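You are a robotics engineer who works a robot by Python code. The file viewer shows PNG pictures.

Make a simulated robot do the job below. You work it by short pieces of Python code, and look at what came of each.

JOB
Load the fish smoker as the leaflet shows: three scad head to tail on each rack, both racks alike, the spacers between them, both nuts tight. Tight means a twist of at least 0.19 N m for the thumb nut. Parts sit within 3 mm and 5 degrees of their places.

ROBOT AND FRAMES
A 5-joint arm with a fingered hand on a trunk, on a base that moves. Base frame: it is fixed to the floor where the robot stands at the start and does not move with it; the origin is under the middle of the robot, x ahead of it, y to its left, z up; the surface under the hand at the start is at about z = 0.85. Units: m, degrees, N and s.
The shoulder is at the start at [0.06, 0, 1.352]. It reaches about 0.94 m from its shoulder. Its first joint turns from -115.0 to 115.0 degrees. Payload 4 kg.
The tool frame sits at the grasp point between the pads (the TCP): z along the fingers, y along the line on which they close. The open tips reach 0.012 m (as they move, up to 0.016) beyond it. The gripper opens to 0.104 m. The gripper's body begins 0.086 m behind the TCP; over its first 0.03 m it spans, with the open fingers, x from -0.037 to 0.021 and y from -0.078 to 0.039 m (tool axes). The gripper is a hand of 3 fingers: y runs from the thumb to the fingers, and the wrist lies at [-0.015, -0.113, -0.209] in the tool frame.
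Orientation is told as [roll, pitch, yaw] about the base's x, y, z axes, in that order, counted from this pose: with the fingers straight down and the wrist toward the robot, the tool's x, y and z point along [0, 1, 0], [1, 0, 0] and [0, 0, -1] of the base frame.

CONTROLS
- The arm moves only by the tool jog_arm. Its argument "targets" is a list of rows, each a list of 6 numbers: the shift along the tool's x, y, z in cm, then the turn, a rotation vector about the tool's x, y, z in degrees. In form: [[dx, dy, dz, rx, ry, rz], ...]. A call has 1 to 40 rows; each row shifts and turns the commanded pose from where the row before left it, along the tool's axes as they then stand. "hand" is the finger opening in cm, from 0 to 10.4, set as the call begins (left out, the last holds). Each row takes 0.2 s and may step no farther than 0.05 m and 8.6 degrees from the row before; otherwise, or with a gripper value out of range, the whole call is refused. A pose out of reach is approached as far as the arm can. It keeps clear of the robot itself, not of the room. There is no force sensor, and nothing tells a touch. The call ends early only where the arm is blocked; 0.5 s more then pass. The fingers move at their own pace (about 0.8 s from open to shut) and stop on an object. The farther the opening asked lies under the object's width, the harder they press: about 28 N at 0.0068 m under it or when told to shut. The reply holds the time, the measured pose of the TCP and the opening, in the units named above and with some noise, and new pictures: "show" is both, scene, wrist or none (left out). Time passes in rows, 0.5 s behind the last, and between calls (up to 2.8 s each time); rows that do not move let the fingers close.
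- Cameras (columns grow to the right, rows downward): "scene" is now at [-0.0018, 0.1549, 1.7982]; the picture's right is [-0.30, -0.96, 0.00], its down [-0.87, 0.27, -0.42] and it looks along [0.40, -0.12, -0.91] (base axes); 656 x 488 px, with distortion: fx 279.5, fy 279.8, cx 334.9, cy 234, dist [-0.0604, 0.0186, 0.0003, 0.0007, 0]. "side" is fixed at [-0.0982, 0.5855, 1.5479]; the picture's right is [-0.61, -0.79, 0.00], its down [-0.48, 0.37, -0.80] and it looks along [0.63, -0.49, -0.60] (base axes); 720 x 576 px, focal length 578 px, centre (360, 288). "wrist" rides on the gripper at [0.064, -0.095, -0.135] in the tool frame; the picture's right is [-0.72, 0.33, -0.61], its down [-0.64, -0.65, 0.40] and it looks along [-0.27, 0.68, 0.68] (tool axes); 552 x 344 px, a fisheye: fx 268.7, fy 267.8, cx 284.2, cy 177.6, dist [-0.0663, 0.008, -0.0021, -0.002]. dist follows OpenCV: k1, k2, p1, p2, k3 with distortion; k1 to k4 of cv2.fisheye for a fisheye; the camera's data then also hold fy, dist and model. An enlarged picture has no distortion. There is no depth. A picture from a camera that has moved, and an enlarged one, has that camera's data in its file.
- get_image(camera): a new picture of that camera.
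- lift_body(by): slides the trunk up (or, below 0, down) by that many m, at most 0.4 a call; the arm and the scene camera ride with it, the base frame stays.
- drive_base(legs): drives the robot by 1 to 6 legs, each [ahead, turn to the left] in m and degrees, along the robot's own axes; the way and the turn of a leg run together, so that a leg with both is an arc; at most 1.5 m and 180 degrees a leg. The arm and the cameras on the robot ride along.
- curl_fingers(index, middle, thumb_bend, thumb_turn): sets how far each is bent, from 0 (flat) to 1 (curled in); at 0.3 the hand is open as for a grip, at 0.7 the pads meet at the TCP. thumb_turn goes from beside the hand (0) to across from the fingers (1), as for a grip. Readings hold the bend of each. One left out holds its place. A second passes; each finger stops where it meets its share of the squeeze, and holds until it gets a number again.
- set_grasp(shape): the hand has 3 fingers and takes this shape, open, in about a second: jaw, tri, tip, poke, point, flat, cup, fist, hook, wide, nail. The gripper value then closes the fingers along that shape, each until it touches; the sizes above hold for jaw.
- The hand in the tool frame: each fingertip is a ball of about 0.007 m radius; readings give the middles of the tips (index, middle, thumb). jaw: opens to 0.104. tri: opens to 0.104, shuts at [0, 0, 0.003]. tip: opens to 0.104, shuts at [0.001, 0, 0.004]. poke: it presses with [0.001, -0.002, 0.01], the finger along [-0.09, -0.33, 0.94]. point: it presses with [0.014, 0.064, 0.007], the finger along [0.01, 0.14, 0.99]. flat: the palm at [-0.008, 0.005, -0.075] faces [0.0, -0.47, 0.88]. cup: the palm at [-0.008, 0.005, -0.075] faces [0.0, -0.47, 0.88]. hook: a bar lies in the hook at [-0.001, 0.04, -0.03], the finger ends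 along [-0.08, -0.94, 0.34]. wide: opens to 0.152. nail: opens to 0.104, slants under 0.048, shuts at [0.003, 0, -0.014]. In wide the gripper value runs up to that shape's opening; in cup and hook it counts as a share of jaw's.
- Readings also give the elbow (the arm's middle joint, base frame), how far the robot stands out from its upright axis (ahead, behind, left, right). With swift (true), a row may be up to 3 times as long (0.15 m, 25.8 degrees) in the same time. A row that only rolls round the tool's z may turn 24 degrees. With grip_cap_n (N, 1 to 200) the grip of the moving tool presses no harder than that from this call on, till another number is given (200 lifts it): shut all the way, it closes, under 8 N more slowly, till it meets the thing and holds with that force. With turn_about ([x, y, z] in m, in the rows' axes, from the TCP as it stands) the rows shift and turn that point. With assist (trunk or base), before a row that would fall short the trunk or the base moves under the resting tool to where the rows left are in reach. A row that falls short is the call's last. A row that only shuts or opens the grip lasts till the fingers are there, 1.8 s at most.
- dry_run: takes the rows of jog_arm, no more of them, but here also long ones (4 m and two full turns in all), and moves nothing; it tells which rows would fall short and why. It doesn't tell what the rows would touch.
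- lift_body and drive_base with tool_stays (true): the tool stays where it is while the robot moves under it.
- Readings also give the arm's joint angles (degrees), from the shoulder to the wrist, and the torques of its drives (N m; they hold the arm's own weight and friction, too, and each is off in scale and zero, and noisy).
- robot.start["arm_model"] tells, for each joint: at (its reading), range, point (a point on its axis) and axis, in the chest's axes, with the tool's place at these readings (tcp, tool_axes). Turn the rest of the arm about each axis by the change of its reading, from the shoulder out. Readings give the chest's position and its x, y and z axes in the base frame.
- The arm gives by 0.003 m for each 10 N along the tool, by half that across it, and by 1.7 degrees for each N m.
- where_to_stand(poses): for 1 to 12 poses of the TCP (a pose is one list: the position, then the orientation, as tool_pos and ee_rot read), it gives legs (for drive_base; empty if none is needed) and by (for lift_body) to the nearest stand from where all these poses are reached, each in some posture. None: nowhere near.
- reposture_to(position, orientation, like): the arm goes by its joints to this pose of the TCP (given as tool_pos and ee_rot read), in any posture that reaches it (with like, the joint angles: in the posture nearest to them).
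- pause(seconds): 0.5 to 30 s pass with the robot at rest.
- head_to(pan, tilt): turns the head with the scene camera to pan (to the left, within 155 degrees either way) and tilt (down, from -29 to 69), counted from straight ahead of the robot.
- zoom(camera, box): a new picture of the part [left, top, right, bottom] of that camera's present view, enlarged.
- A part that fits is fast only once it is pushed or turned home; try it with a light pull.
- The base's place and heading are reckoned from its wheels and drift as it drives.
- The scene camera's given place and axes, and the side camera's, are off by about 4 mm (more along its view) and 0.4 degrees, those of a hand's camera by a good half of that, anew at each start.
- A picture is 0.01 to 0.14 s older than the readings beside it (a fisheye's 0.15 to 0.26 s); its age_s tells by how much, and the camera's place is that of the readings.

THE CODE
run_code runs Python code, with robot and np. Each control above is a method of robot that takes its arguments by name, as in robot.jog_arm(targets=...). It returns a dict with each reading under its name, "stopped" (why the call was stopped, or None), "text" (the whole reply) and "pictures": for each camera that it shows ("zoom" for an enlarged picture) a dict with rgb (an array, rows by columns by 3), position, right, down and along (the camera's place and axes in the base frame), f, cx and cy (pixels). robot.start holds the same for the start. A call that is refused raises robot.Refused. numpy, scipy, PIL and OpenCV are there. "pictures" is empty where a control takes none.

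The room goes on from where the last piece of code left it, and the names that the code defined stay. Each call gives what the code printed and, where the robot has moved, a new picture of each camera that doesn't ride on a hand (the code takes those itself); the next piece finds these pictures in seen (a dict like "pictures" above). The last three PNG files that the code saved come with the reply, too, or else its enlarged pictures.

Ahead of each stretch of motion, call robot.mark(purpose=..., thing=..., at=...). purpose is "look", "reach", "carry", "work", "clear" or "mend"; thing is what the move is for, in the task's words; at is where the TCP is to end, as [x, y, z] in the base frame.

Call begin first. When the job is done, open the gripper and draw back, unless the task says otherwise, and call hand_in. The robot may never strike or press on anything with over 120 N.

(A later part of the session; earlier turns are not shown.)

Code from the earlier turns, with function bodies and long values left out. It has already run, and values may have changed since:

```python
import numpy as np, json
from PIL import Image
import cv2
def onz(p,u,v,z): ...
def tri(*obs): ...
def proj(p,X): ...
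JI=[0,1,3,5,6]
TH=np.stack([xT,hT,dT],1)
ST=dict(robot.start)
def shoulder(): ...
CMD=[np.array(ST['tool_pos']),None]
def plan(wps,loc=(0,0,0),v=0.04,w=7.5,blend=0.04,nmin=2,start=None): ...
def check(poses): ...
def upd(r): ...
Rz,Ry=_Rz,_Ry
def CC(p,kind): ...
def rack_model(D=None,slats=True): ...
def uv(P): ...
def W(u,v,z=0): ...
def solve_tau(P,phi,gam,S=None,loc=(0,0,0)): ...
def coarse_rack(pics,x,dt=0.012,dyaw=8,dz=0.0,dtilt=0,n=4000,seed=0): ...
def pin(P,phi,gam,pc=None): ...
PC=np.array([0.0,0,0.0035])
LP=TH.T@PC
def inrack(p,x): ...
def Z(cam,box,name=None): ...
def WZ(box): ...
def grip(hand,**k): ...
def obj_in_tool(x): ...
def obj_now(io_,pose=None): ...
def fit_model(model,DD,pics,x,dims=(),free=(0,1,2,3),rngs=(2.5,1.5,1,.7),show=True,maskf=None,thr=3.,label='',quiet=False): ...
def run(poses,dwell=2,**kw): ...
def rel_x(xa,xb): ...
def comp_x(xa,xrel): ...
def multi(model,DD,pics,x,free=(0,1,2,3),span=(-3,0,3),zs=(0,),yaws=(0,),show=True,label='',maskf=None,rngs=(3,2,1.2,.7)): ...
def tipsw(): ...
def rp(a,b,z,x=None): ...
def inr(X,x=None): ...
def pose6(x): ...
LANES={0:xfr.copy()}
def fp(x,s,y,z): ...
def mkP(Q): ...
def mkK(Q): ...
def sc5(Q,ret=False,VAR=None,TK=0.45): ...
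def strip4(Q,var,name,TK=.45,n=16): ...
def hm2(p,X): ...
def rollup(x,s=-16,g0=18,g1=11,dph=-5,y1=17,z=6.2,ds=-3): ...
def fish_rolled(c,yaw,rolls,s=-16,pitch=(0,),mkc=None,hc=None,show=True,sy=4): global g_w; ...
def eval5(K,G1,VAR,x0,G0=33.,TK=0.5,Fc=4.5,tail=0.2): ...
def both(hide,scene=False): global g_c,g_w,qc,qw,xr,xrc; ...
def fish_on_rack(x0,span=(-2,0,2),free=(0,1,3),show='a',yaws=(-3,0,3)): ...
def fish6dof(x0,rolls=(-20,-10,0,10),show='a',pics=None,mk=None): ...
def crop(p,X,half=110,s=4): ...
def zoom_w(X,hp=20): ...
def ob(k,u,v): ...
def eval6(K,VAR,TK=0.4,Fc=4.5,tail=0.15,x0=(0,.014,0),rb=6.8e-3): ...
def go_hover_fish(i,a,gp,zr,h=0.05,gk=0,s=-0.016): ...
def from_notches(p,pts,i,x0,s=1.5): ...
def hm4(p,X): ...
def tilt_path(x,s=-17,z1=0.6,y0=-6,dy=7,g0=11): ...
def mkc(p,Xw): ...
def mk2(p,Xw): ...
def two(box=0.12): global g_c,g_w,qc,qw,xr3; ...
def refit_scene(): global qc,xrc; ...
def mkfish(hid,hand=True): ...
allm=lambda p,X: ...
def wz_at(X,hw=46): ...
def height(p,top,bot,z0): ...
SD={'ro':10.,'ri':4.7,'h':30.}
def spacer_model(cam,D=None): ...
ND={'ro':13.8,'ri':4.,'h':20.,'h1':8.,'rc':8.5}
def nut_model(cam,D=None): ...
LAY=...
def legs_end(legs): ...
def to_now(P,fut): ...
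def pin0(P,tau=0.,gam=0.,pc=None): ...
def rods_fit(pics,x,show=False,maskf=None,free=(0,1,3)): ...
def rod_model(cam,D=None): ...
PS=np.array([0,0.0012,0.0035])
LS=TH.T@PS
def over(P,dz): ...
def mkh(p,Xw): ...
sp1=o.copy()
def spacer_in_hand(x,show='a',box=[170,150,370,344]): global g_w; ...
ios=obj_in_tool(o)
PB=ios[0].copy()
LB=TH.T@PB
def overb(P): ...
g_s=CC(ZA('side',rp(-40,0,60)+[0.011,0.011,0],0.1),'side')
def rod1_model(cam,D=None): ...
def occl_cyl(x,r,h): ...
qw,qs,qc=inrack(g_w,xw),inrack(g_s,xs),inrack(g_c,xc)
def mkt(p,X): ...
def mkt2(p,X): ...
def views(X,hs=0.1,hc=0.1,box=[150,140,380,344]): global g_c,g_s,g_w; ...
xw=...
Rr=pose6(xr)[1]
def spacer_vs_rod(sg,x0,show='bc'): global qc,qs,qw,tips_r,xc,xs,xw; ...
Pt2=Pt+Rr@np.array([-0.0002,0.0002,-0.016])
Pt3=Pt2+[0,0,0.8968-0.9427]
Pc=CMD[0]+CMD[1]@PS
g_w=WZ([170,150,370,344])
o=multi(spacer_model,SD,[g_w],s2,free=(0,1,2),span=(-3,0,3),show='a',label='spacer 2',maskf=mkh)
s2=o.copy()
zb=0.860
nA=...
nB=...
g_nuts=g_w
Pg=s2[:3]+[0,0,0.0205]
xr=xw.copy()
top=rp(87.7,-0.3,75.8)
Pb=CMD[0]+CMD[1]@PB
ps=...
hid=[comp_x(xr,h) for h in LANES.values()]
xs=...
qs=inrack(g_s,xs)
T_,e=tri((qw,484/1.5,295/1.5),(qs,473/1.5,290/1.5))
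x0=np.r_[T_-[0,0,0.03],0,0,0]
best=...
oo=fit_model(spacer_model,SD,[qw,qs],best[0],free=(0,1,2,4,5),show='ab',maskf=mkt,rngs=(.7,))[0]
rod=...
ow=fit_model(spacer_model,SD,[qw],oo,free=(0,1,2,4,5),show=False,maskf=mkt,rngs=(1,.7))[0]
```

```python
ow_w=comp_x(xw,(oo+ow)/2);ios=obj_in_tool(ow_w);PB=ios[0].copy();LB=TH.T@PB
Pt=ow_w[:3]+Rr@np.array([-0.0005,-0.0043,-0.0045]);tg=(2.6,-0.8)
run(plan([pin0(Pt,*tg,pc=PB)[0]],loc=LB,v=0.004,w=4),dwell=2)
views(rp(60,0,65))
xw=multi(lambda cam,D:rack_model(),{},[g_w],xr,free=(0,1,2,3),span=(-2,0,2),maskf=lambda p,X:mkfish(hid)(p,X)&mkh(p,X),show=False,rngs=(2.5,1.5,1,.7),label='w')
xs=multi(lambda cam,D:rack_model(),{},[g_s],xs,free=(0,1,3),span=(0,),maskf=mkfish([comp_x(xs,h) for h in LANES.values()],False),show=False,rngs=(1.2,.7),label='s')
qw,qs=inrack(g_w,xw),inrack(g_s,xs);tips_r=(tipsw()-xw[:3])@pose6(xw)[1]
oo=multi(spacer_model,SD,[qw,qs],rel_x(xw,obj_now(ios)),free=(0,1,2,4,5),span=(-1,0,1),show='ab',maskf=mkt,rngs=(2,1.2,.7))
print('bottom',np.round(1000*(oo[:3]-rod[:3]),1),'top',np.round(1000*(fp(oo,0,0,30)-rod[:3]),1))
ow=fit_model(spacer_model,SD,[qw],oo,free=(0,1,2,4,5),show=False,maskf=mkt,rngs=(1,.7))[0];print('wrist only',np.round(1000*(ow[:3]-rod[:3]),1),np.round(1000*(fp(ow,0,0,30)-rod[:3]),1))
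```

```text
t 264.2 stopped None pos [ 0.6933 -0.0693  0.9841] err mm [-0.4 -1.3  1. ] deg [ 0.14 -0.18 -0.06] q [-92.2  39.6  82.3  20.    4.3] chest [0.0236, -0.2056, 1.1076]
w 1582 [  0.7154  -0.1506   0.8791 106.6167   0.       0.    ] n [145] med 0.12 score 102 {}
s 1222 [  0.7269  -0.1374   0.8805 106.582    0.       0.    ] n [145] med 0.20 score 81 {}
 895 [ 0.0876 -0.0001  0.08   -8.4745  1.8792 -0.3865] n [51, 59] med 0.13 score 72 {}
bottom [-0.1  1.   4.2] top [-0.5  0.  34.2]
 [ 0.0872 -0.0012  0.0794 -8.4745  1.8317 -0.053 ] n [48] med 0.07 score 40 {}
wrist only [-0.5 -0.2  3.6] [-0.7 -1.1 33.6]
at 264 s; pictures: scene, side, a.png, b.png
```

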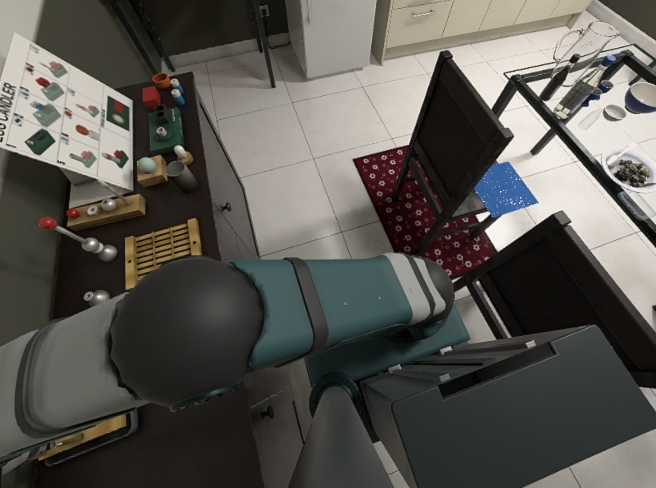

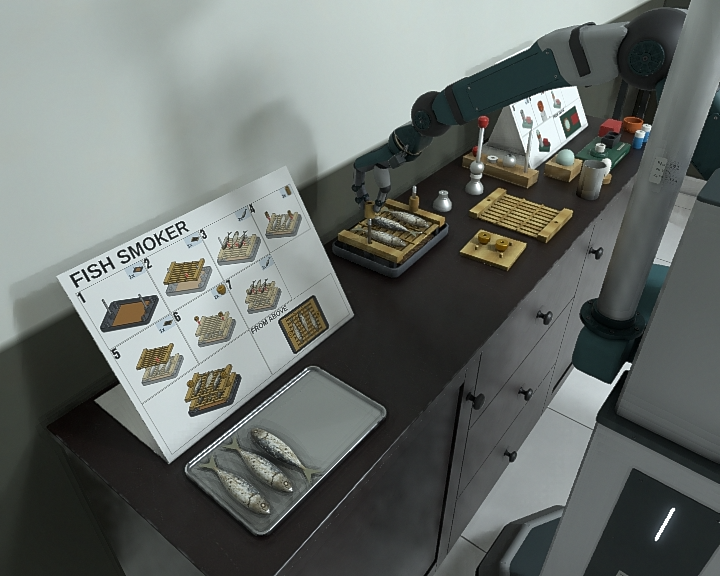

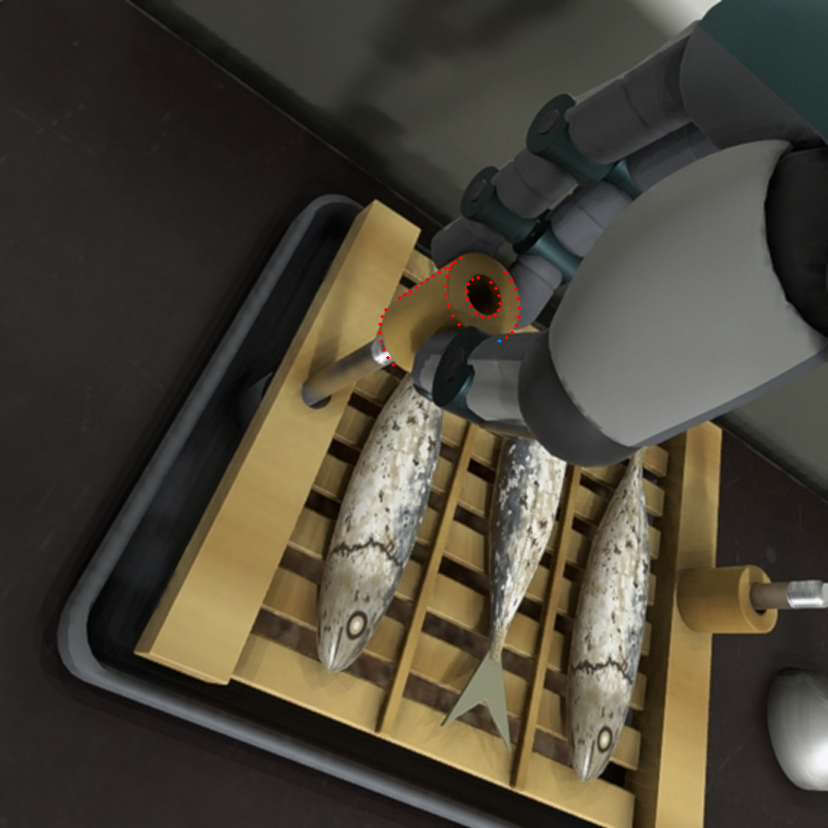

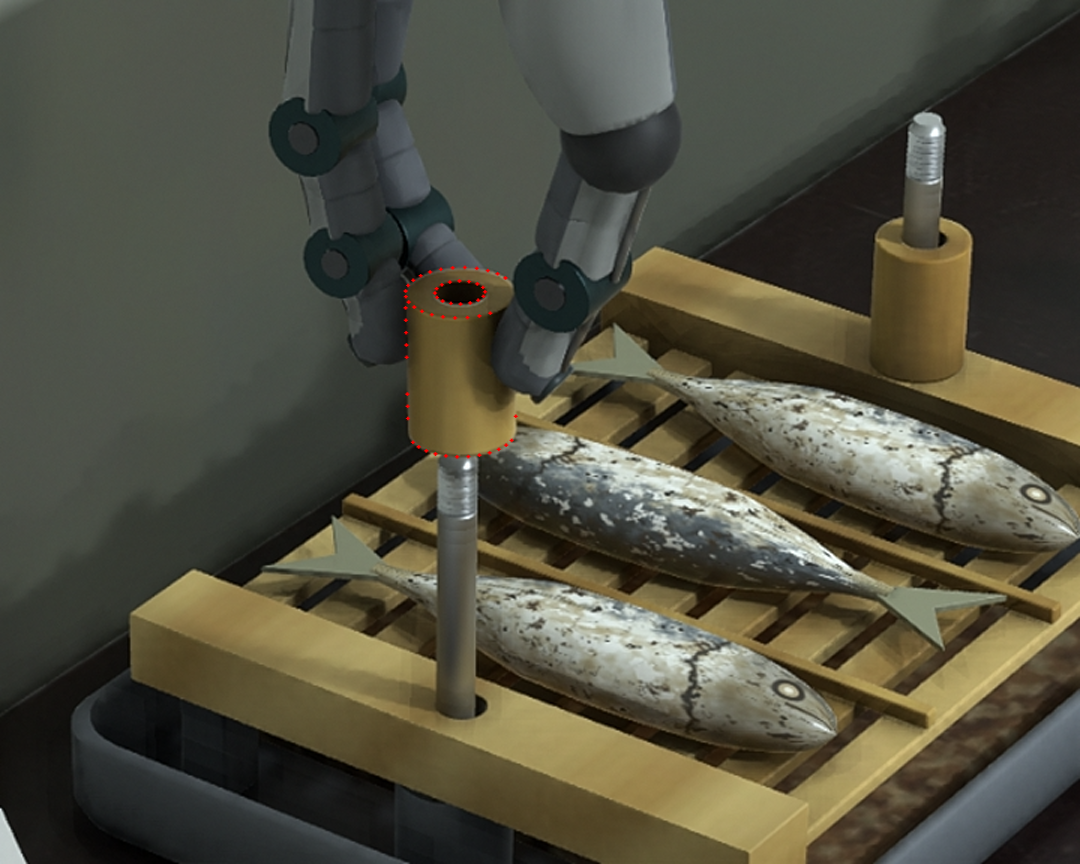

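```python
Pt2=Pt+Rr@np.array([0.0002,-0.0005,-0.017]);tg=(2.6,-1.6)
run(plan([pin0(Pt2,*tg,pc=PB)[0]],loc=LB,v=0.005,w=3),dwell=1)
o_=spacer_in_hand(obj_now(ios),show='a',box=[150,140,380,344]);print(np.round(1000*PB,1),np.array(ST['joint torques'])[JI])
g2=CC(Z('scene',[60,175,240,310]),'scene');Image.fromarray(cv2.resize(g2['rgb'],None,fx=1.5,fy=1.5,interpolation=cv2.INTER_CUBIC)).save('b.png')
```

```text
t 265.7 stopped None pos [ 0.695  -0.068   0.9676] err mm [ 1.2 -0.3  1.5] deg [-0.12  0.08 -0.05] q [-92.2  41.   83.1  17.4   4.2] chest [0.0237, -0.2056, 1.1076]
spacer [ 0.692  -0.0663  0.9415 98.2264  1.1012 -0.221 ] n [50] med 0.07 score 42 {}
bottom in tool [ 0.7 -2.1 24.7] top [ 1.9 -0.7 -5.3]
[ 0.8 -2.3 23.5] [  0.55 -20.15  -8.79  -0.91  -0.04]
at 266 s; pictures: scene, side, a.png, b.png
```

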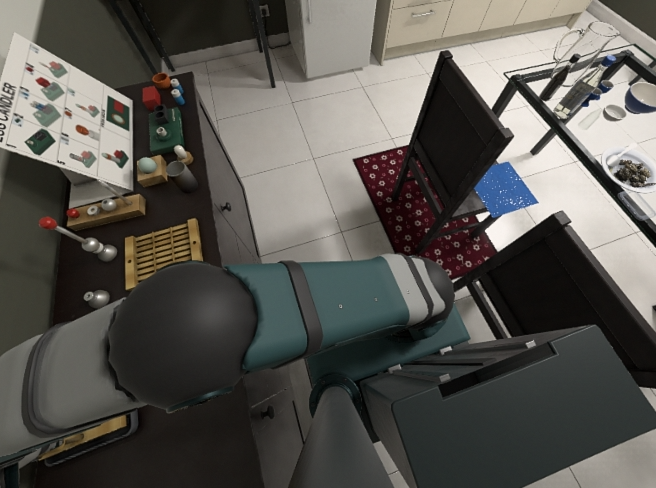

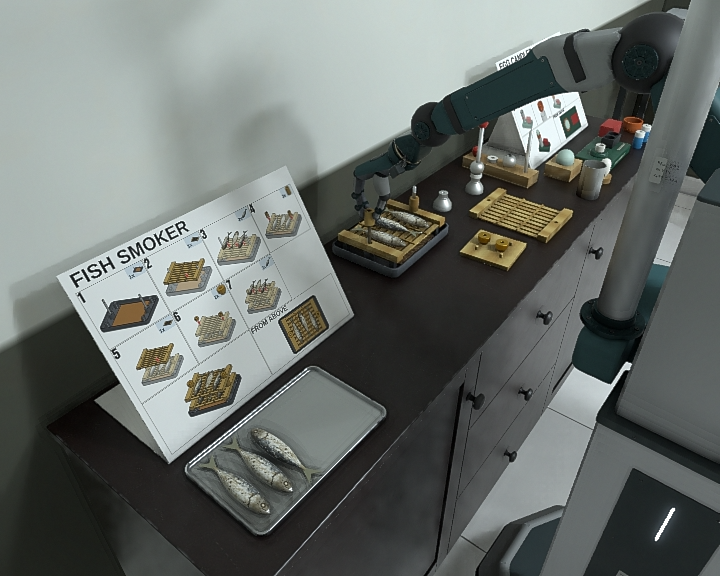

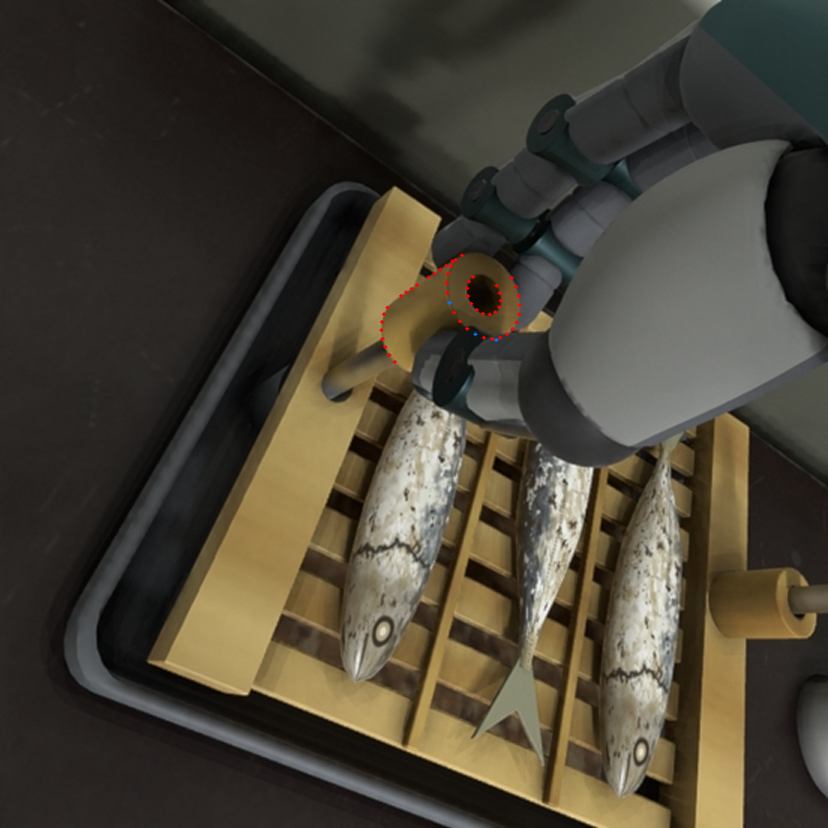

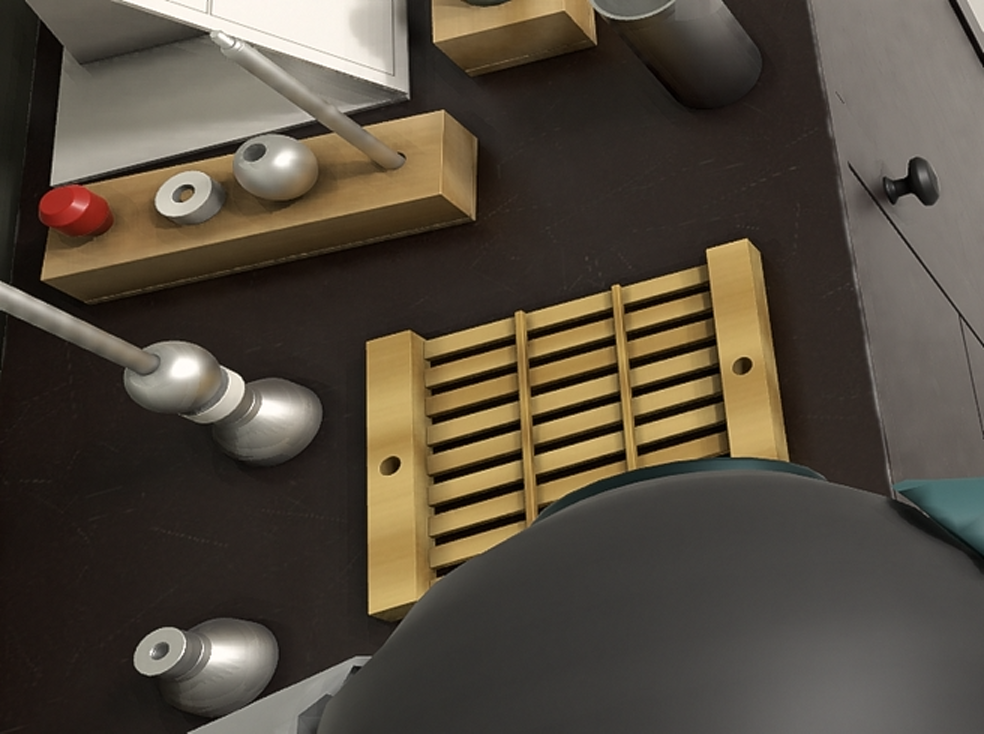

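```python
ZT=0.8515
h1=onz(g2,390/1.5,465/1.5,ZT+0.016);h2=onz(g2,742/1.5,366/1.5,ZT+0.016);print(np.linalg.norm(h1-h2))
x2=np.r_[((h1+h2)/2)[:2],ZT,np.degrees(np.arctan2(*(h1-h2)[1::-1])),0,0]
x2=multi(lambda cam,D:rack_model(),{},[g2],x2,free=(0,1,3),span=(-1,0,1),maskf=lambda p,X:proj(p,X)[:,1]<300+np.clip(370-proj(p,X)[:,0],0,200)*.85,show='a',rngs=(2,1.2,.7),label='rack2')
print(uv(x2),x2[3]-14.5)
NB={'bell':((222,668),0.005),'stand':((270,422),0.005),'blockA':((477,220),0),'blockB':((88,303),0),'mug':((718,65),0.0),'edge1':((858,280),0),'edge2':((893,495),0),'eggblock':((597,43),0),'eggblock2':((470,77),0)}
for k,(q,z) in NB.items():
    X=onz(g2,q[0]/1.5,q[1]/1.5,ZT+z);print(k,np.round(1000*uv(X)),np.round(1000*(uv(X)-uv(x2))))
cb=[onz(g_nuts,u_/1.5,v_/1.5,zb) for u_,v_ in((390,117),(400,546))];print('board right side',[np.round(1000*(uv(c)-uv(x2))) for c in cb],'nuts',np.round(1000*(uv(nA)-uv(x2))),np.round(1000*(uv(nB)-uv(x2))))
print('shoulder',uv(shoulder()))
```

```text
0.17409407892904286
rack2 3409 [ 0.616  -0.4675  0.8515 14.2813  0.      0.    ] n [230] med 0.07 score 195 {}
[ 0.4794 -0.6068] -0.21865846089478147
bell [ 652. -531.] [172.  76.]
stand [ 632. -658.] [152. -51.]
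blockA [ 528. -752.] [  49. -146.]
blockB [ 730. -766.] [ 251. -159.]
mug [ 390. -816.] [ -90. -209.]
edge1 [ 332. -647.] [-147.  -40.]
edge2 [ 334. -518.] [-146.   89.]
eggblock [ 456. -855.] [ -23. -248.]
eggblock2 [ 528. -853.] [  49. -246.]
board right side [array([ 41., 123.]), array([-69., 114.])] nuts [  7. 170.] [-36. 172.]
shoulder [-0.0302 -0.265 ]
at 266 s; pictures: a.png
```

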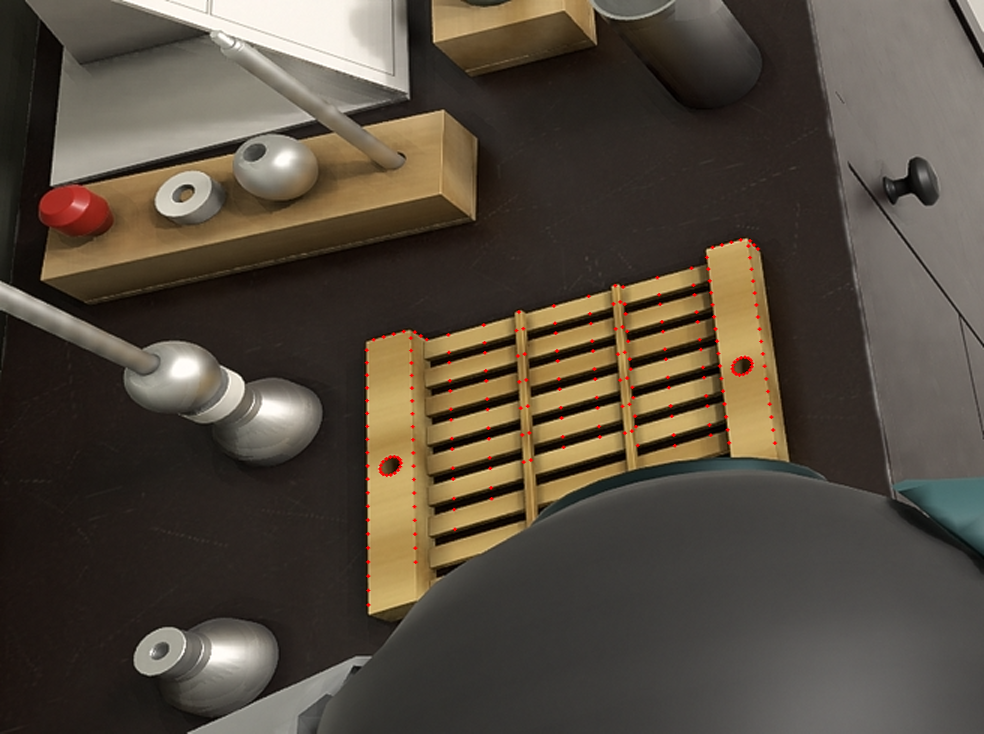

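```python
def UVv(du,dv): return W(du,dv,0)-W(0,0,0)
def turn_states(x2,yaw_end,shift=(-0.016,-0.017),n=40):
    out=[]
    for f in np.linspace(0,1,n):
        yaw=x2[3]+(yaw_end-x2[3])*f;g=min(1,f/0.3);g=g*g*(3-2*g)
        out.append(np.r_[x2[:3]+g*UVv(*shift),yaw,0,0])
    return out
def bar_pin(x,z=0.0133,gam=-3): return pin(fp(x,-87,0,z*1000),x[3],gam)
for ye in(-55,-58,-61):
    S_=turn_states(x2,ye);wp,tau,inf=bar_pin(S_[-1]);print(ye,tau,inf)
print(bar_pin(x2)[1:])
S_=turn_states(x2,-58)
for x in S_[::4]:
    cs=np.array([uv(fp(x,a,b,0))-uv(x2) for a in(-98,98) for b in(-76,76)])*1000
    board=min(114+(c[0]+69)*9/110-c[1] for c in cs if -90<c[0]<60) if any(-90<c[0]<60 for c in cs) else 99
    print(round(x[3]),'board gap',round(board),'stand',round(np.linalg.norm(cs-[152,-51],axis=1).min()-25),'block',round(np.linalg.norm(cs-[49,-146],axis=1).min()),'edge',round(cs[:,0].min()+146),'tau',round(bar_pin(x)[1]))
# placing stand for the left bar
for gam in(-3,0):
  for bu in(0.01,-0.01):
    S=np.r_[W(bu,0.3,0)[:2],shoulder()[2]];fw=Rz(-76)[:,0];P=rp(87,0,46+13.3);phi=xr[3]-180
    for dv in(-0.06,-0.03,0,0.03):
        S1=S-fw*dv;tau,R,Wr=solve_tau(P,phi,gam,S1,PC);print(gam,bu,round(uv(S1)[1],2),'tau',round(tau,1),'reach',round(np.linalg.norm(Wr-S1),3),end=' | ')
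    print()
```

```text
-55 33.34681824244243 {'az': np.float64(-20.378953204585414), 'roll': np.float64(-45.26854362447026), 'lat': np.float64(6.804912196015934e-15), 'reach': np.float64(0.3730136810273893)}
-58 38.13350370841614 {'az': np.float64(-20.115796226581356), 'roll': np.float64(-50.15960177503852), 'lat': np.float64(1.5904707844489945e-14), 'reach': np.float64(0.36891712137320726)}
-61 43.68943271171215 {'az': np.float64(-19.846626476405756), 'roll': np.float64(-55.372086611521354), 'lat': np.float64(2.093954199569989e-14), 'reach': np.float64(0.3652555879100013)}
(-36.50909287401361, {'az': np.float64(-22.545624823075094), 'roll': np.float64(48.5447534794246), 'lat': np.float64(4.970480996023654e-15), 'reach': np.float64(0.38256828900148887)})
14 board gap 99 stand 35 block 85 edge 48 tau -37
7 board gap 99 stand 56 block 63 edge 34 tau -27
-1 board gap 27 stand 74 block 37 edge 19 tau -20
-8 board gap 23 stand 57 block 22 edge 10 tau -13
-15 board gap 17 stand 43 block 23 edge 7 tau -7
-23 board gap 13 stand 31 block 34 edge 6 tau 0
-30 board gap 11 stand 24 block 49 edge 7 tau 6
-38 board gap 11 stand 23 block 65 edge 10 tau 13
-45 board gap 14 stand 29 block 81 edge 15 tau 21
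-52 board gap 18 stand 40 block 81 edge 22 tau 30
-3 0.01 0.24 tau 61.2 reach 0.583 | -3 0.01 0.27 tau 56.2 reach 0.606 | -3 0.01 0.3 tau 52.3 reach 0.629 | -3 0.01 0.33 tau 48.9 reach 0.653 | 
-3 -0.01 0.24 tau 64.3 reach 0.597 | -3 -0.01 0.27 tau 58.9 reach 0.619 | -3 -0.01 0.3 tau 54.5 reach 0.642 | -3 -0.01 0.33 tau 50.9 reach 0.665 | 
0 0.01 0.24 tau 58.1 reach 0.588 | 0 0.01 0.27 tau 53.3 reach 0.612 | 0 0.01 0.3 tau 49.4 reach 0.637 | 0 0.01 0.33 tau 46.2 reach 0.662 | 
0 -0.01 0.24 tau 61.2 reach 0.6 | 0 -0.01 0.27 tau 55.8 reach 0.624 | 0 -0.01 0.3 tau 51.6 reach 0.648 | 0 -0.01 0.33 tau 48.1 reach 0.673 |
at 266 s; pictures: none, as the robot has not moved
```

```python
Pt3=Pt2+[0,0,0.8968-0.9418]
run(plan([pin0(Pt3,*tg,pc=PB)[0]],loc=LB,v=0.015,w=3),dwell=1)
robot.mark(purpose='clear',thing='spacer',at=list(map(float,Pt3+[0,0,0.085])))
grip(3.6)
Pc=CMD[0]+CMD[1]@PC
def bar_pin(x,z=0.0137,gam=-2): return pin(fp(x,-87,0,z*1000),x[3],gam)
robot.mark(purpose='reach',thing='upper rack',at=list(map(float,bar_pin(x2)[0][0])))
ps=plan([pin0(Pc+[0,0,0.068],*tg)[0],bar_pin(x2,0.10)[0],bar_pin(x2,0.05)[0]],loc=LP,v=0.04,blend=0.018);check(ps)
print([inr(p[0]).round().tolist() for p in ps[:5]])
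run(ps,dwell=0)
r=robot.set_grasp(shape='tip');upd(r);print(r['time_s'],r['fingertips'])
g_w=WZ([130,70,400,344])
x2w=multi(lambda cam,D:rack_model(),{},[g_w],x2,free=(0,1,2,3),span=(-3,0,3),maskf=mkh,show='a',rngs=(2.5,1.5,1,.7),label='rack2 w');print(inr(x2w[:3],x2))
```

```text
t 267.1 stopped None pos [ 0.6924 -0.0677  0.9205] err mm [-1.4  0.  -0.6] deg [-0.14  0.18 -0.05] q [-92.2  44.9  84.2  12.3   4.2] chest [0.0237, -0.2055, 1.1076]
t 268.3 width 0.0363 tips [[9.4, 25.1, 4.3], [-8.3, 25.0, 4.0], [0.1, -25.8, 3.5]] pos [0.6924, -0.0677, 0.9209] [  0.83 -20.27  -8.2   -0.86  -0.06]
n 16 reach 0.380..0.569 roll [-4. 49.] az [ 15. -23.]
[[86.0, -3.0, 56.0], [86.0, -3.0, 88.0], [66.0, 13.0, 107.0], [35.0, 37.0, 104.0], [4.0, 61.0, 101.0]]
t 272.0 stopped None pos [ 0.5312 -0.486   0.9036] err mm [ 0.1  1.  -0.7] deg [ 0.23 -0.04 -0.17] q [-54.5  29.2 126.2 -26.7 -48.3] chest [0.0236, -0.2055, 1.1076]
272.9 [[0.0008, 0.0582, 0.0013], [-0.0092, -0.0039, -0.0436], [-0.0001, -0.0584, 0.0017]]
rack2 w 2628 [ 0.6175 -0.4703  0.8504 14.689   0.      0.    ] n [265] med 0.11 score 186 {}
[ 0.7 -3.1 -1.1]
at 273 s; pictures: scene, side, a.png
```

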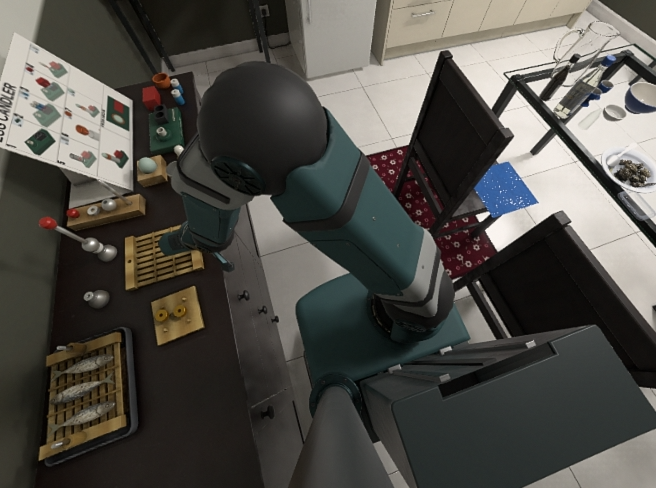

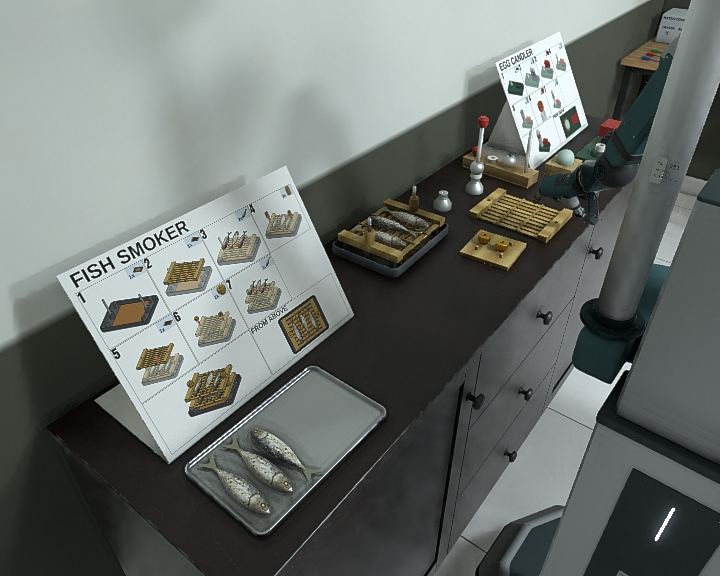

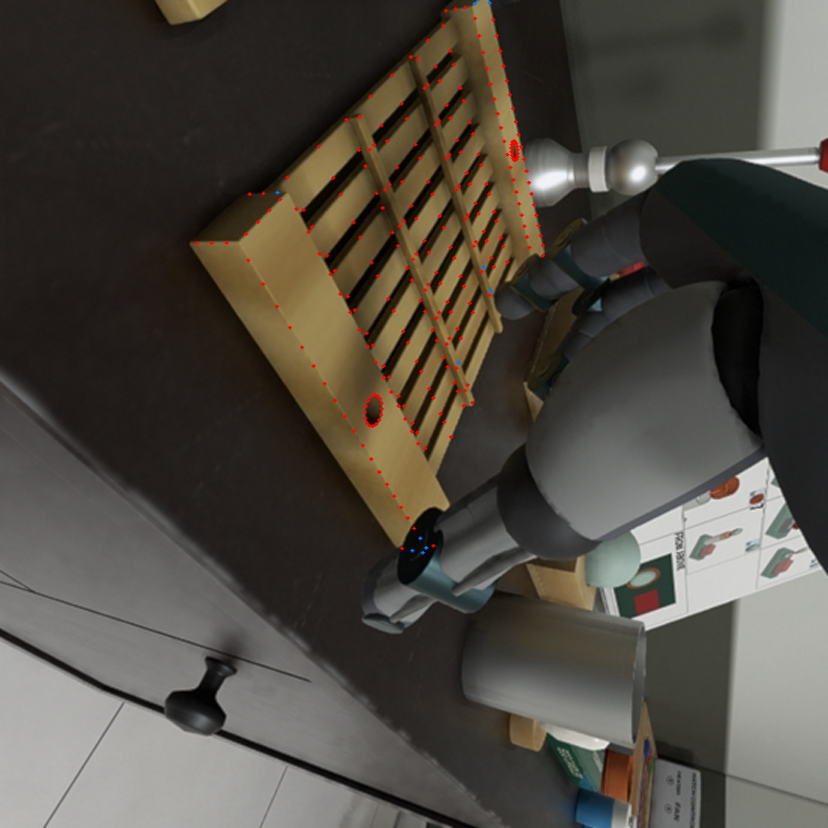

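```python
x2=x2w.copy()
ps=plan([bar_pin(x2,0.0139)[0]],loc=LP,v=0.012);check(ps)
run([ps[0]]+ps,dwell=2,hand=3.3)
g_w=WZ([130,70,400,344])
x2w=multi(lambda cam,D:rack_model(),{},[g_w],x2,free=(0,1,2,3),span=(-1,0,1),maskf=mkh,show='a',rngs=(2,1.2,.7),label='rack2 w');print(inr(x2w[:3],x2),inr(tipsw(),x2w))
```

```text
n 5 reach 0.382..0.387 roll [49. 50.] az [-23. -23.]
t 275.0 stopped None pos [ 0.5319 -0.489   0.8668] err mm [-0.8  1.4 -0.3] deg [ 0.38  0.2  -0.27] q [-54.3  35.6 125.  -32.1 -49.2] chest [0.0236, -0.2056, 1.1076]
rack2 w 1844 [ 0.6162 -0.4698  0.8511 14.6204  0.      0.    ] n [201] med 0.14 score 138 {}
[-1.1  0.8  0.8] [[ -62.2   -0.9   14.3]
 [ -92.    21.8   58.4]
 [-109.9   -1.    12.4]]
at 275 s; pictures: scene, side, a.png
```

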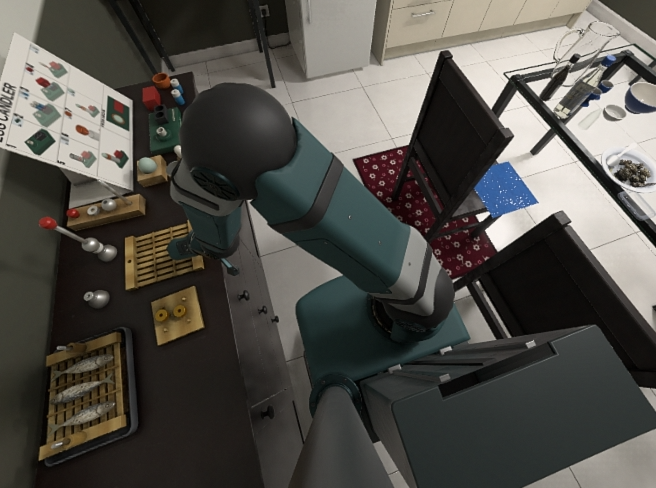

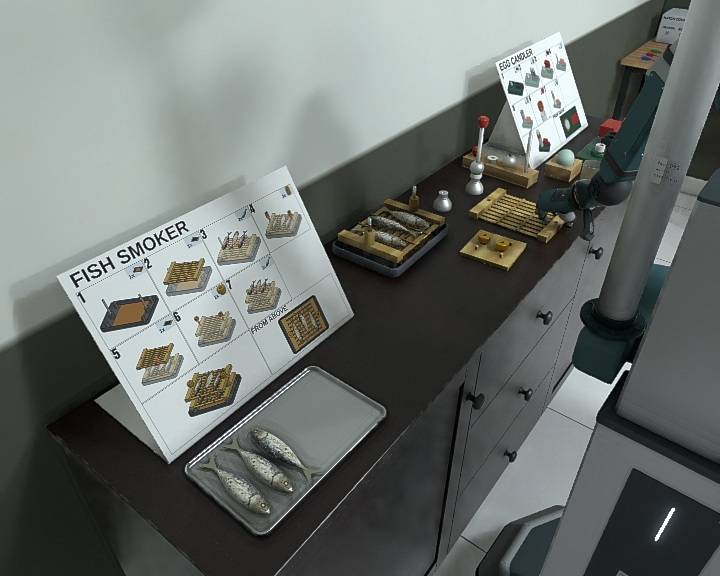

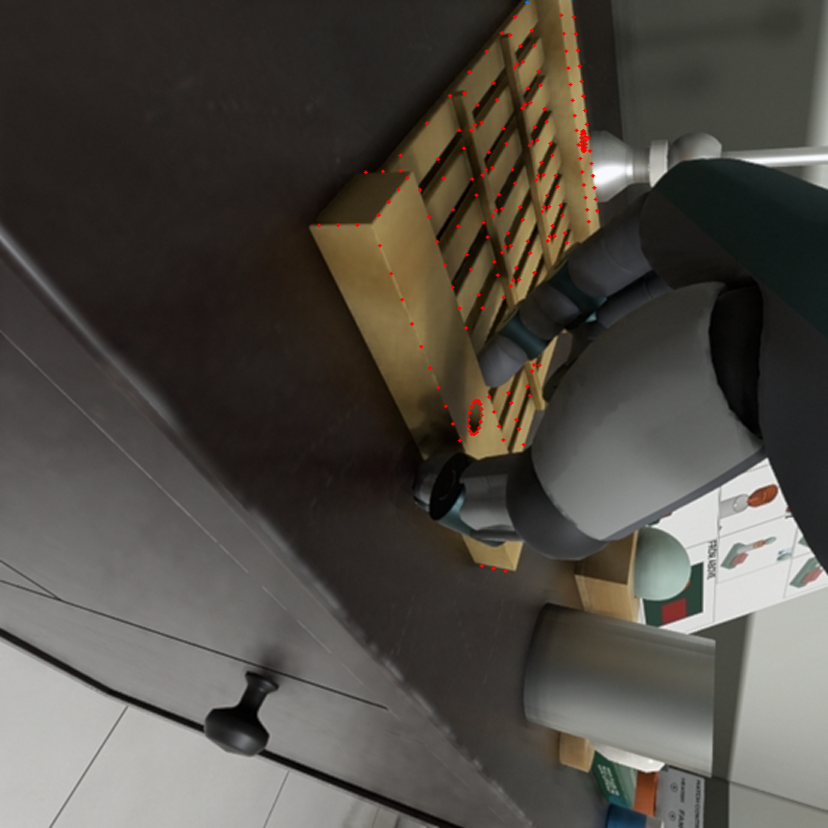

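```python
robot.mark(purpose='work',thing='upper rack',at=list(map(float,bar_pin(turn_states(x2,-62)[-1])[0][0])))
grip(0,grip_cap_n=9)
S_=turn_states(x2,-62,n=31)
wps=[bar_pin(x,0.0139)[0] for x in S_[1:11]]
ps=plan(wps,loc=LP,v=0.008,w=4.5,blend=0);check(ps)
run(ps,dwell=2)
def rack2_here(x,show='a',box=[130,70,400,344],free=(0,1,2,3,4,5),span=(-3,0,3),yaws=(-3,0,3)):
    global g_w
    g_w=WZ(box)
    xx=multi(lambda cam,D:rack_model(),{},[g_w],x,free=(0,1,2,3),span=span,yaws=yaws,maskf=mkh,show=False,rngs=(3,2,1.2,.7),label='rack2')
    xx=fit_model(lambda cam,D:rack_model(),{},[g_w],xx,free=free,maskf=mkh,show=show,rngs=(2,1.2,.7),label='  6dof')[0]
    print('tips in rack',inr(tipsw(),xx)[[0,2]].tolist());return xx
xx2=rack2_here(S_[10]);print(S_[10])
```

```text
t 275.9 width 0.0152 tips [[0.1, 14.9, 5.2], [-8.9, -4.5, -46.5], [-0.2, -19.6, 3.4]] pos [0.5325, -0.4899, 0.8675] [  1.14 -13.91  -4.39  -0.35  -0.03]
n 10 reach 0.389..0.406 roll [48. 16.] az [-23. -24.]
t 278.4 stopped None pos [ 0.5209 -0.4731  0.8683] err mm [0.1 0.6 0.6] deg [-0.05  0.11 -0.03] q [-53.1  32.5 121.1 -13.7 -16.5] chest [0.0236, -0.2055, 1.1076]
rack2 554 [  0.6081  -0.4878   0.8526 -11.9129   0.       0.    ] n [112] med 0.29 score 49 {}
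  6dof [  0.6079  -0.4876   0.8528 -11.839    0.0356   0.0641] n [119] med 0.35 score 48 {}
tips in rack [[-74.9, -4.3, 11.1], [-107.0, -5.4, 11.4]]
[  0.6063  -0.4908   0.8504 -10.874    0.       0.    ]
at 278 s; pictures: scene, side, a.png
```

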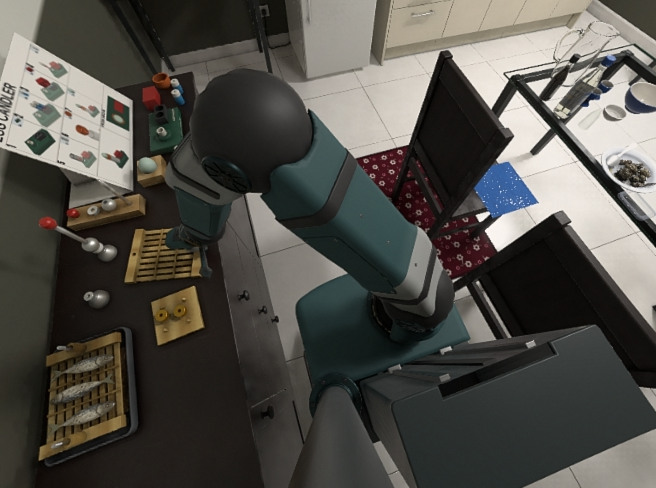

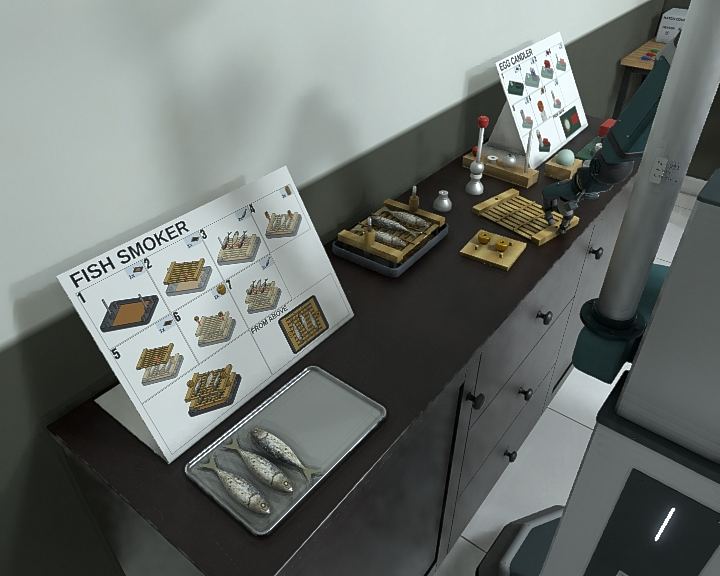

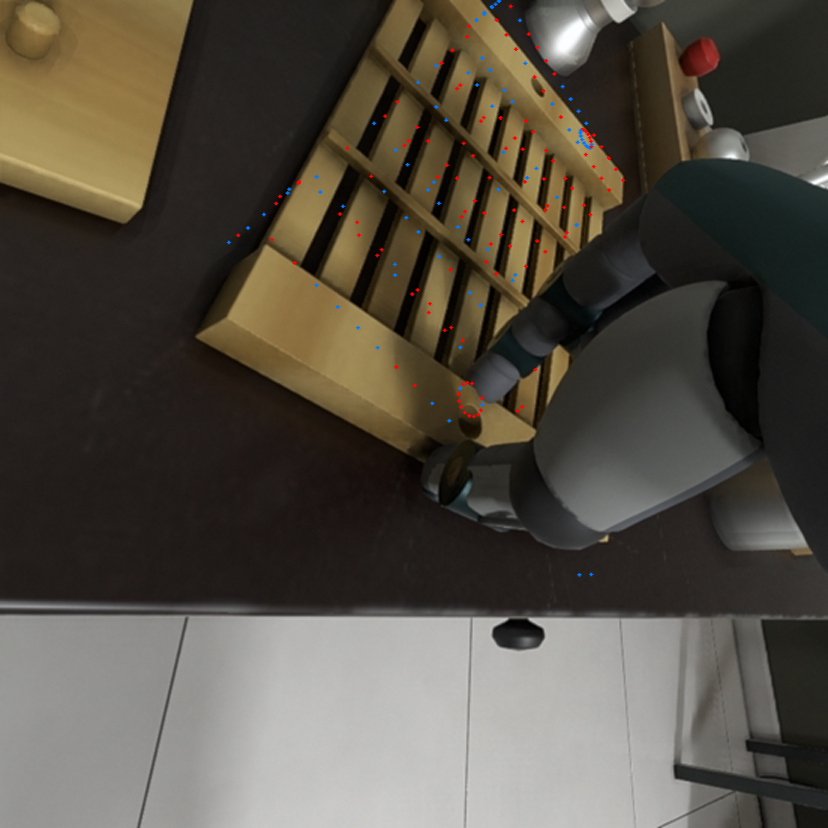

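```python
def from_holes(p,near,far,z=None):
    z=x2[2] if z is None else z
    a=onz(p,*near,z+0.016);b=onz(p,*far,z+0.016);print('hole span',round(1000*np.linalg.norm(a-b),1));return np.r_[((a+b)/2)[:2],z,np.degrees(np.arctan2(*(b-a)[1::-1])),0,0]
x0=from_holes(g_w,(470/1.5,424/1.5),(538/1.5,88/1.5));print(x0)
xx2=rack2_here(x0,span=(-2,0,2),yaws=(-1,0,1));print(np.round(1000*(uv(xx2)-uv(x2))),ST['fingertips'])
```

```text
hole span 174.4
[ 0.6044 -0.4718  0.8504  1.6322  0.      0.    ]
rack2 2139 [ 0.6053 -0.4717  0.8499  1.8836  0.      0.    ] n [209] med 0.16 score 138 {}
  6dof [ 0.6056 -0.4717  0.8497  1.9559  0.1627 -0.194 ] n [209] med 0.11 score 150 {}
tips in rack [[-71.9, -2.2, 14.5], [-103.3, 4.4, 14.8]]
[-12.   2.] [[0.0005, 0.0131, 0.0042], [-0.0091, -0.0023, -0.0581], [-0.0003, -0.019, 0.0029]]
at 278 s; pictures: a.png
```

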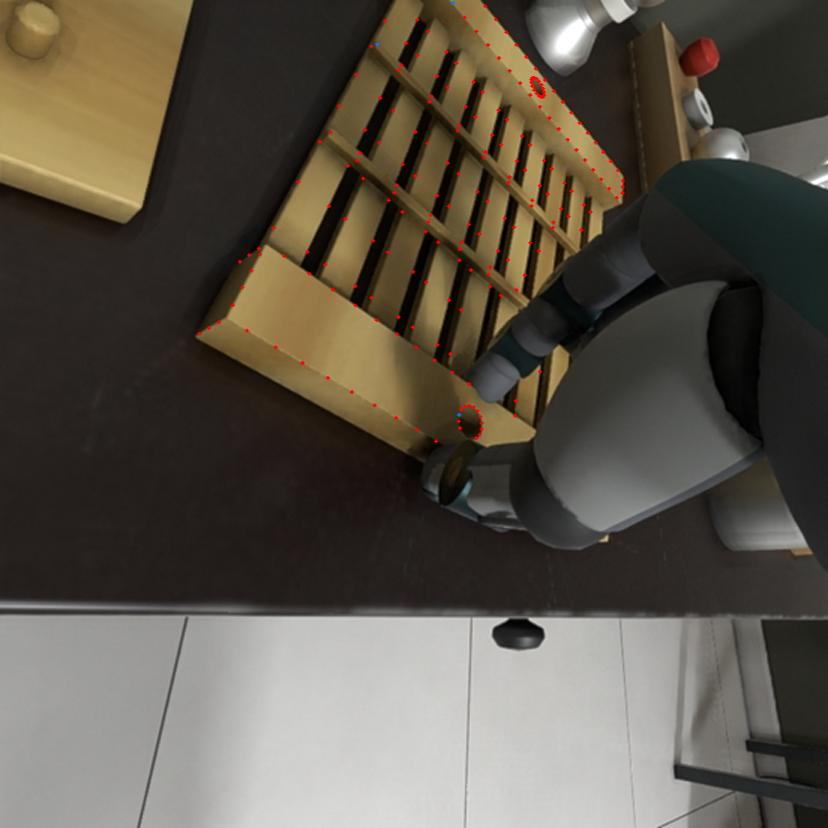

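```python
def seg(xa,yaw_end,cen,lag0,lag1,n=10,fs=0.5):
    out=[];c1=x2[:3]+UVv(*cen)
    for f in np.linspace(0,1,n+1)[1:]:
        g=min(1,f/fs);x=np.r_[xa[:2]+g*(c1[:2]-xa[:2]),x2[2],xa[3]+(yaw_end-xa[3])*f,0,0]
        lag=lag0+(lag1-lag0)*min(1,f*2);out.append((x,pin(fp(x,-87,0.5,13.6),x[3]-lag,-2)[0]))
    return out
def gaps(x):
    cs=np.array([uv(fp(x,a,b,0))-uv(x2) for a,b in [(a,b) for a in(-98,98) for b in np.linspace(-76,76,9)]+[(a,b) for b in(-76,76) for a in np.linspace(-98,98,9)]])*1000
    bd=np.array([[-69+110*t,114+9*t] for t in np.linspace(0,1,30)]);bl=np.array([[49+200*t,-146-13*t] for t in np.linspace(0,1,40)])
    dm=lambda A:round(np.linalg.norm(cs[:,None]-A[None],axis=2).min())
    return 'yaw %.0f board %d stand %d block %d edge %d'%(x[3],dm(bd),dm(np.array([[152,-51]]))-25,dm(bl),cs[:,0].min()+146)
sg=seg(xx2,-22,(-0.017,-0.019),12.8,8)
for x,w_ in sg[1::2]: print(gaps(x))
ps=plan([w_ for x,w_ in sg],loc=LP,v=0.008,w=4.0,blend=0);check(ps)
run(ps,dwell=2,hand=0,grip_cap_n=17)
g_w=WZ([130,70,400,344]);xc_=coarse_rack([g_w],sg[-1][0],dt=0.014,dyaw=10)
xx2=rack2_here(xc_,span=(-1,0,1),yaws=(0,));print(np.round(1000*(uv(xx2)-uv(x2))),gaps(xx2))
```

```text
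yaw -3 board 25 stand 49 block 38 edge 15
yaw -8 board 23 stand 47 block 24 edge 10
yaw -12 board 21 stand 43 block 20 edge 7
yaw -17 board 17 stand 38 block 25 edge 5
yaw -22 board 15 stand 32 block 31 edge 5
n 8 reach 0.404..0.409 roll [15. -7.] az [-24. -24.]
t 280.5 stopped None pos [ 0.5246 -0.4592  0.8683] err mm [-0.5  0.9  0.8] deg [-0.11  0.06  0.2 ] q [-53.   32.4 121.8 -13.4   7.3] chest [0.0235, -0.2056, 1.1076]
rack2 2414 [  0.6082  -0.4799   0.8497 -14.2632  -0.       0.    ] n [228] med 0.14 score 156 {}
  6dof [  0.6083  -0.4799   0.8497 -14.2364   0.215   -0.1312] n [228] med 0.12 score 163 {}
tips in rack [[-71.6, -1.6, 14.6], [-102.6, 4.8, 14.0]]
[-11.  -7.] yaw -14 board 8 stand 41 block 27 edge 12
at 281 s; pictures: scene, side, a.png
```

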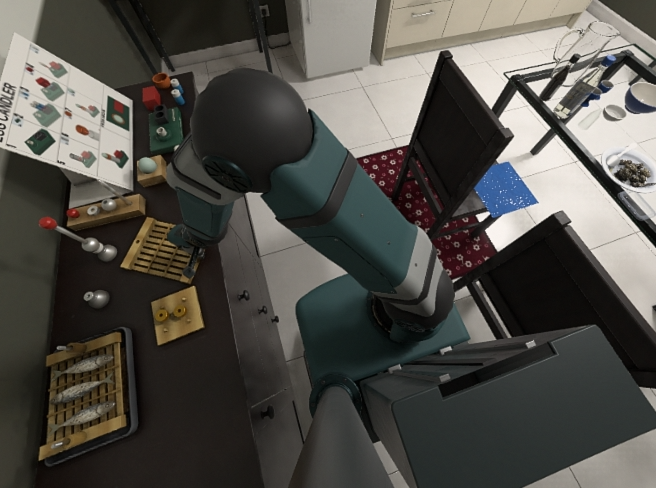

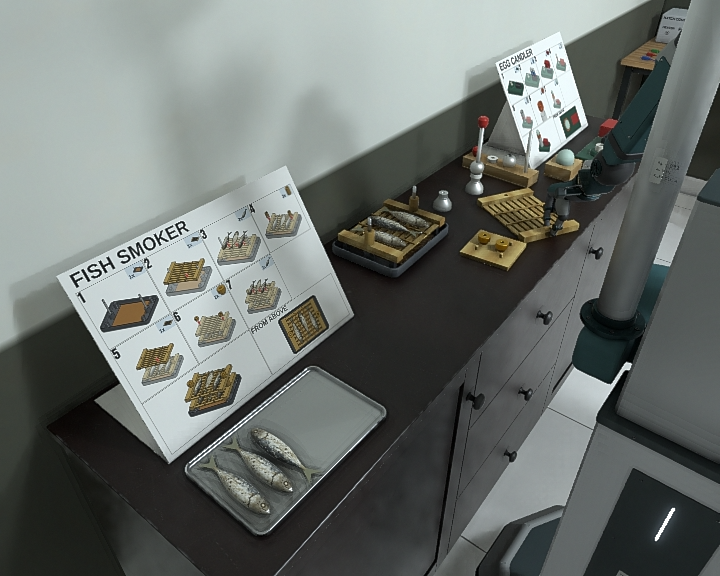

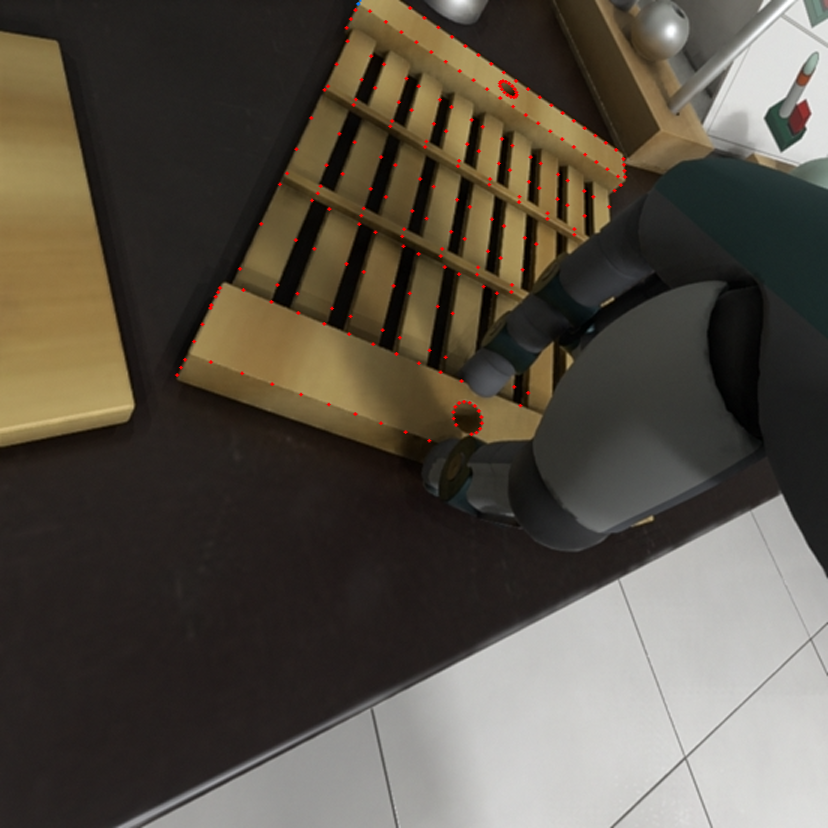

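```python
sg=seg(xx2,-30,(-0.013,-0.019),15.7,17.5,fs=0.6)
for x,w_ in sg[1::2]: print(gaps(x))
ps=plan([w_ for x,w_ in sg],loc=LP,v=0.008,w=4.0,blend=0);check(ps)
run(ps,dwell=2)
g_w=WZ([130,70,400,344]);xc_=coarse_rack([g_w],sg[-1][0],dt=0.012,dyaw=8)
xx2=rack2_here(xc_,span=(-1,0,1),yaws=(0,));print(np.round(1000*(uv(xx2)-uv(x2))),gaps(xx2))
```

```text
yaw -17 board 10 stand 37 block 26 edge 10
yaw -21 board 12 stand 33 block 28 edge 9
yaw -24 board 15 stand 26 block 30 edge 8
yaw -27 board 14 stand 23 block 33 edge 9
yaw -30 board 13 stand 20 block 36 edge 9
n 8 reach 0.388..0.403 roll [ -9. -30.] az [-24. -24.]
t 282.6 stopped None pos [ 0.5314 -0.4499  0.867 ] err mm [-2.2 -1.1 -0.2] deg [-0.16  0.18  0.19] q [-53.2  33.4 124.9 -21.5  30. ] chest [0.0236, -0.2056, 1.1076]
rack2 2261 [  0.6034  -0.4989   0.85   -38.0613   0.      -0.    ] n [207] med 0.14 score 141 {}
  6dof [  0.6037  -0.4991   0.8496 -38.0605   0.3436  -0.238 ] n [205] med 0.11 score 158 {}
tips in rack [[-73.4, -2.4, 15.6], [-103.5, 3.0, 15.8]]
[-21. -24.] yaw -38 board 19 stand 28 block 41 edge 5
at 283 s; pictures: scene, side, a.png
```

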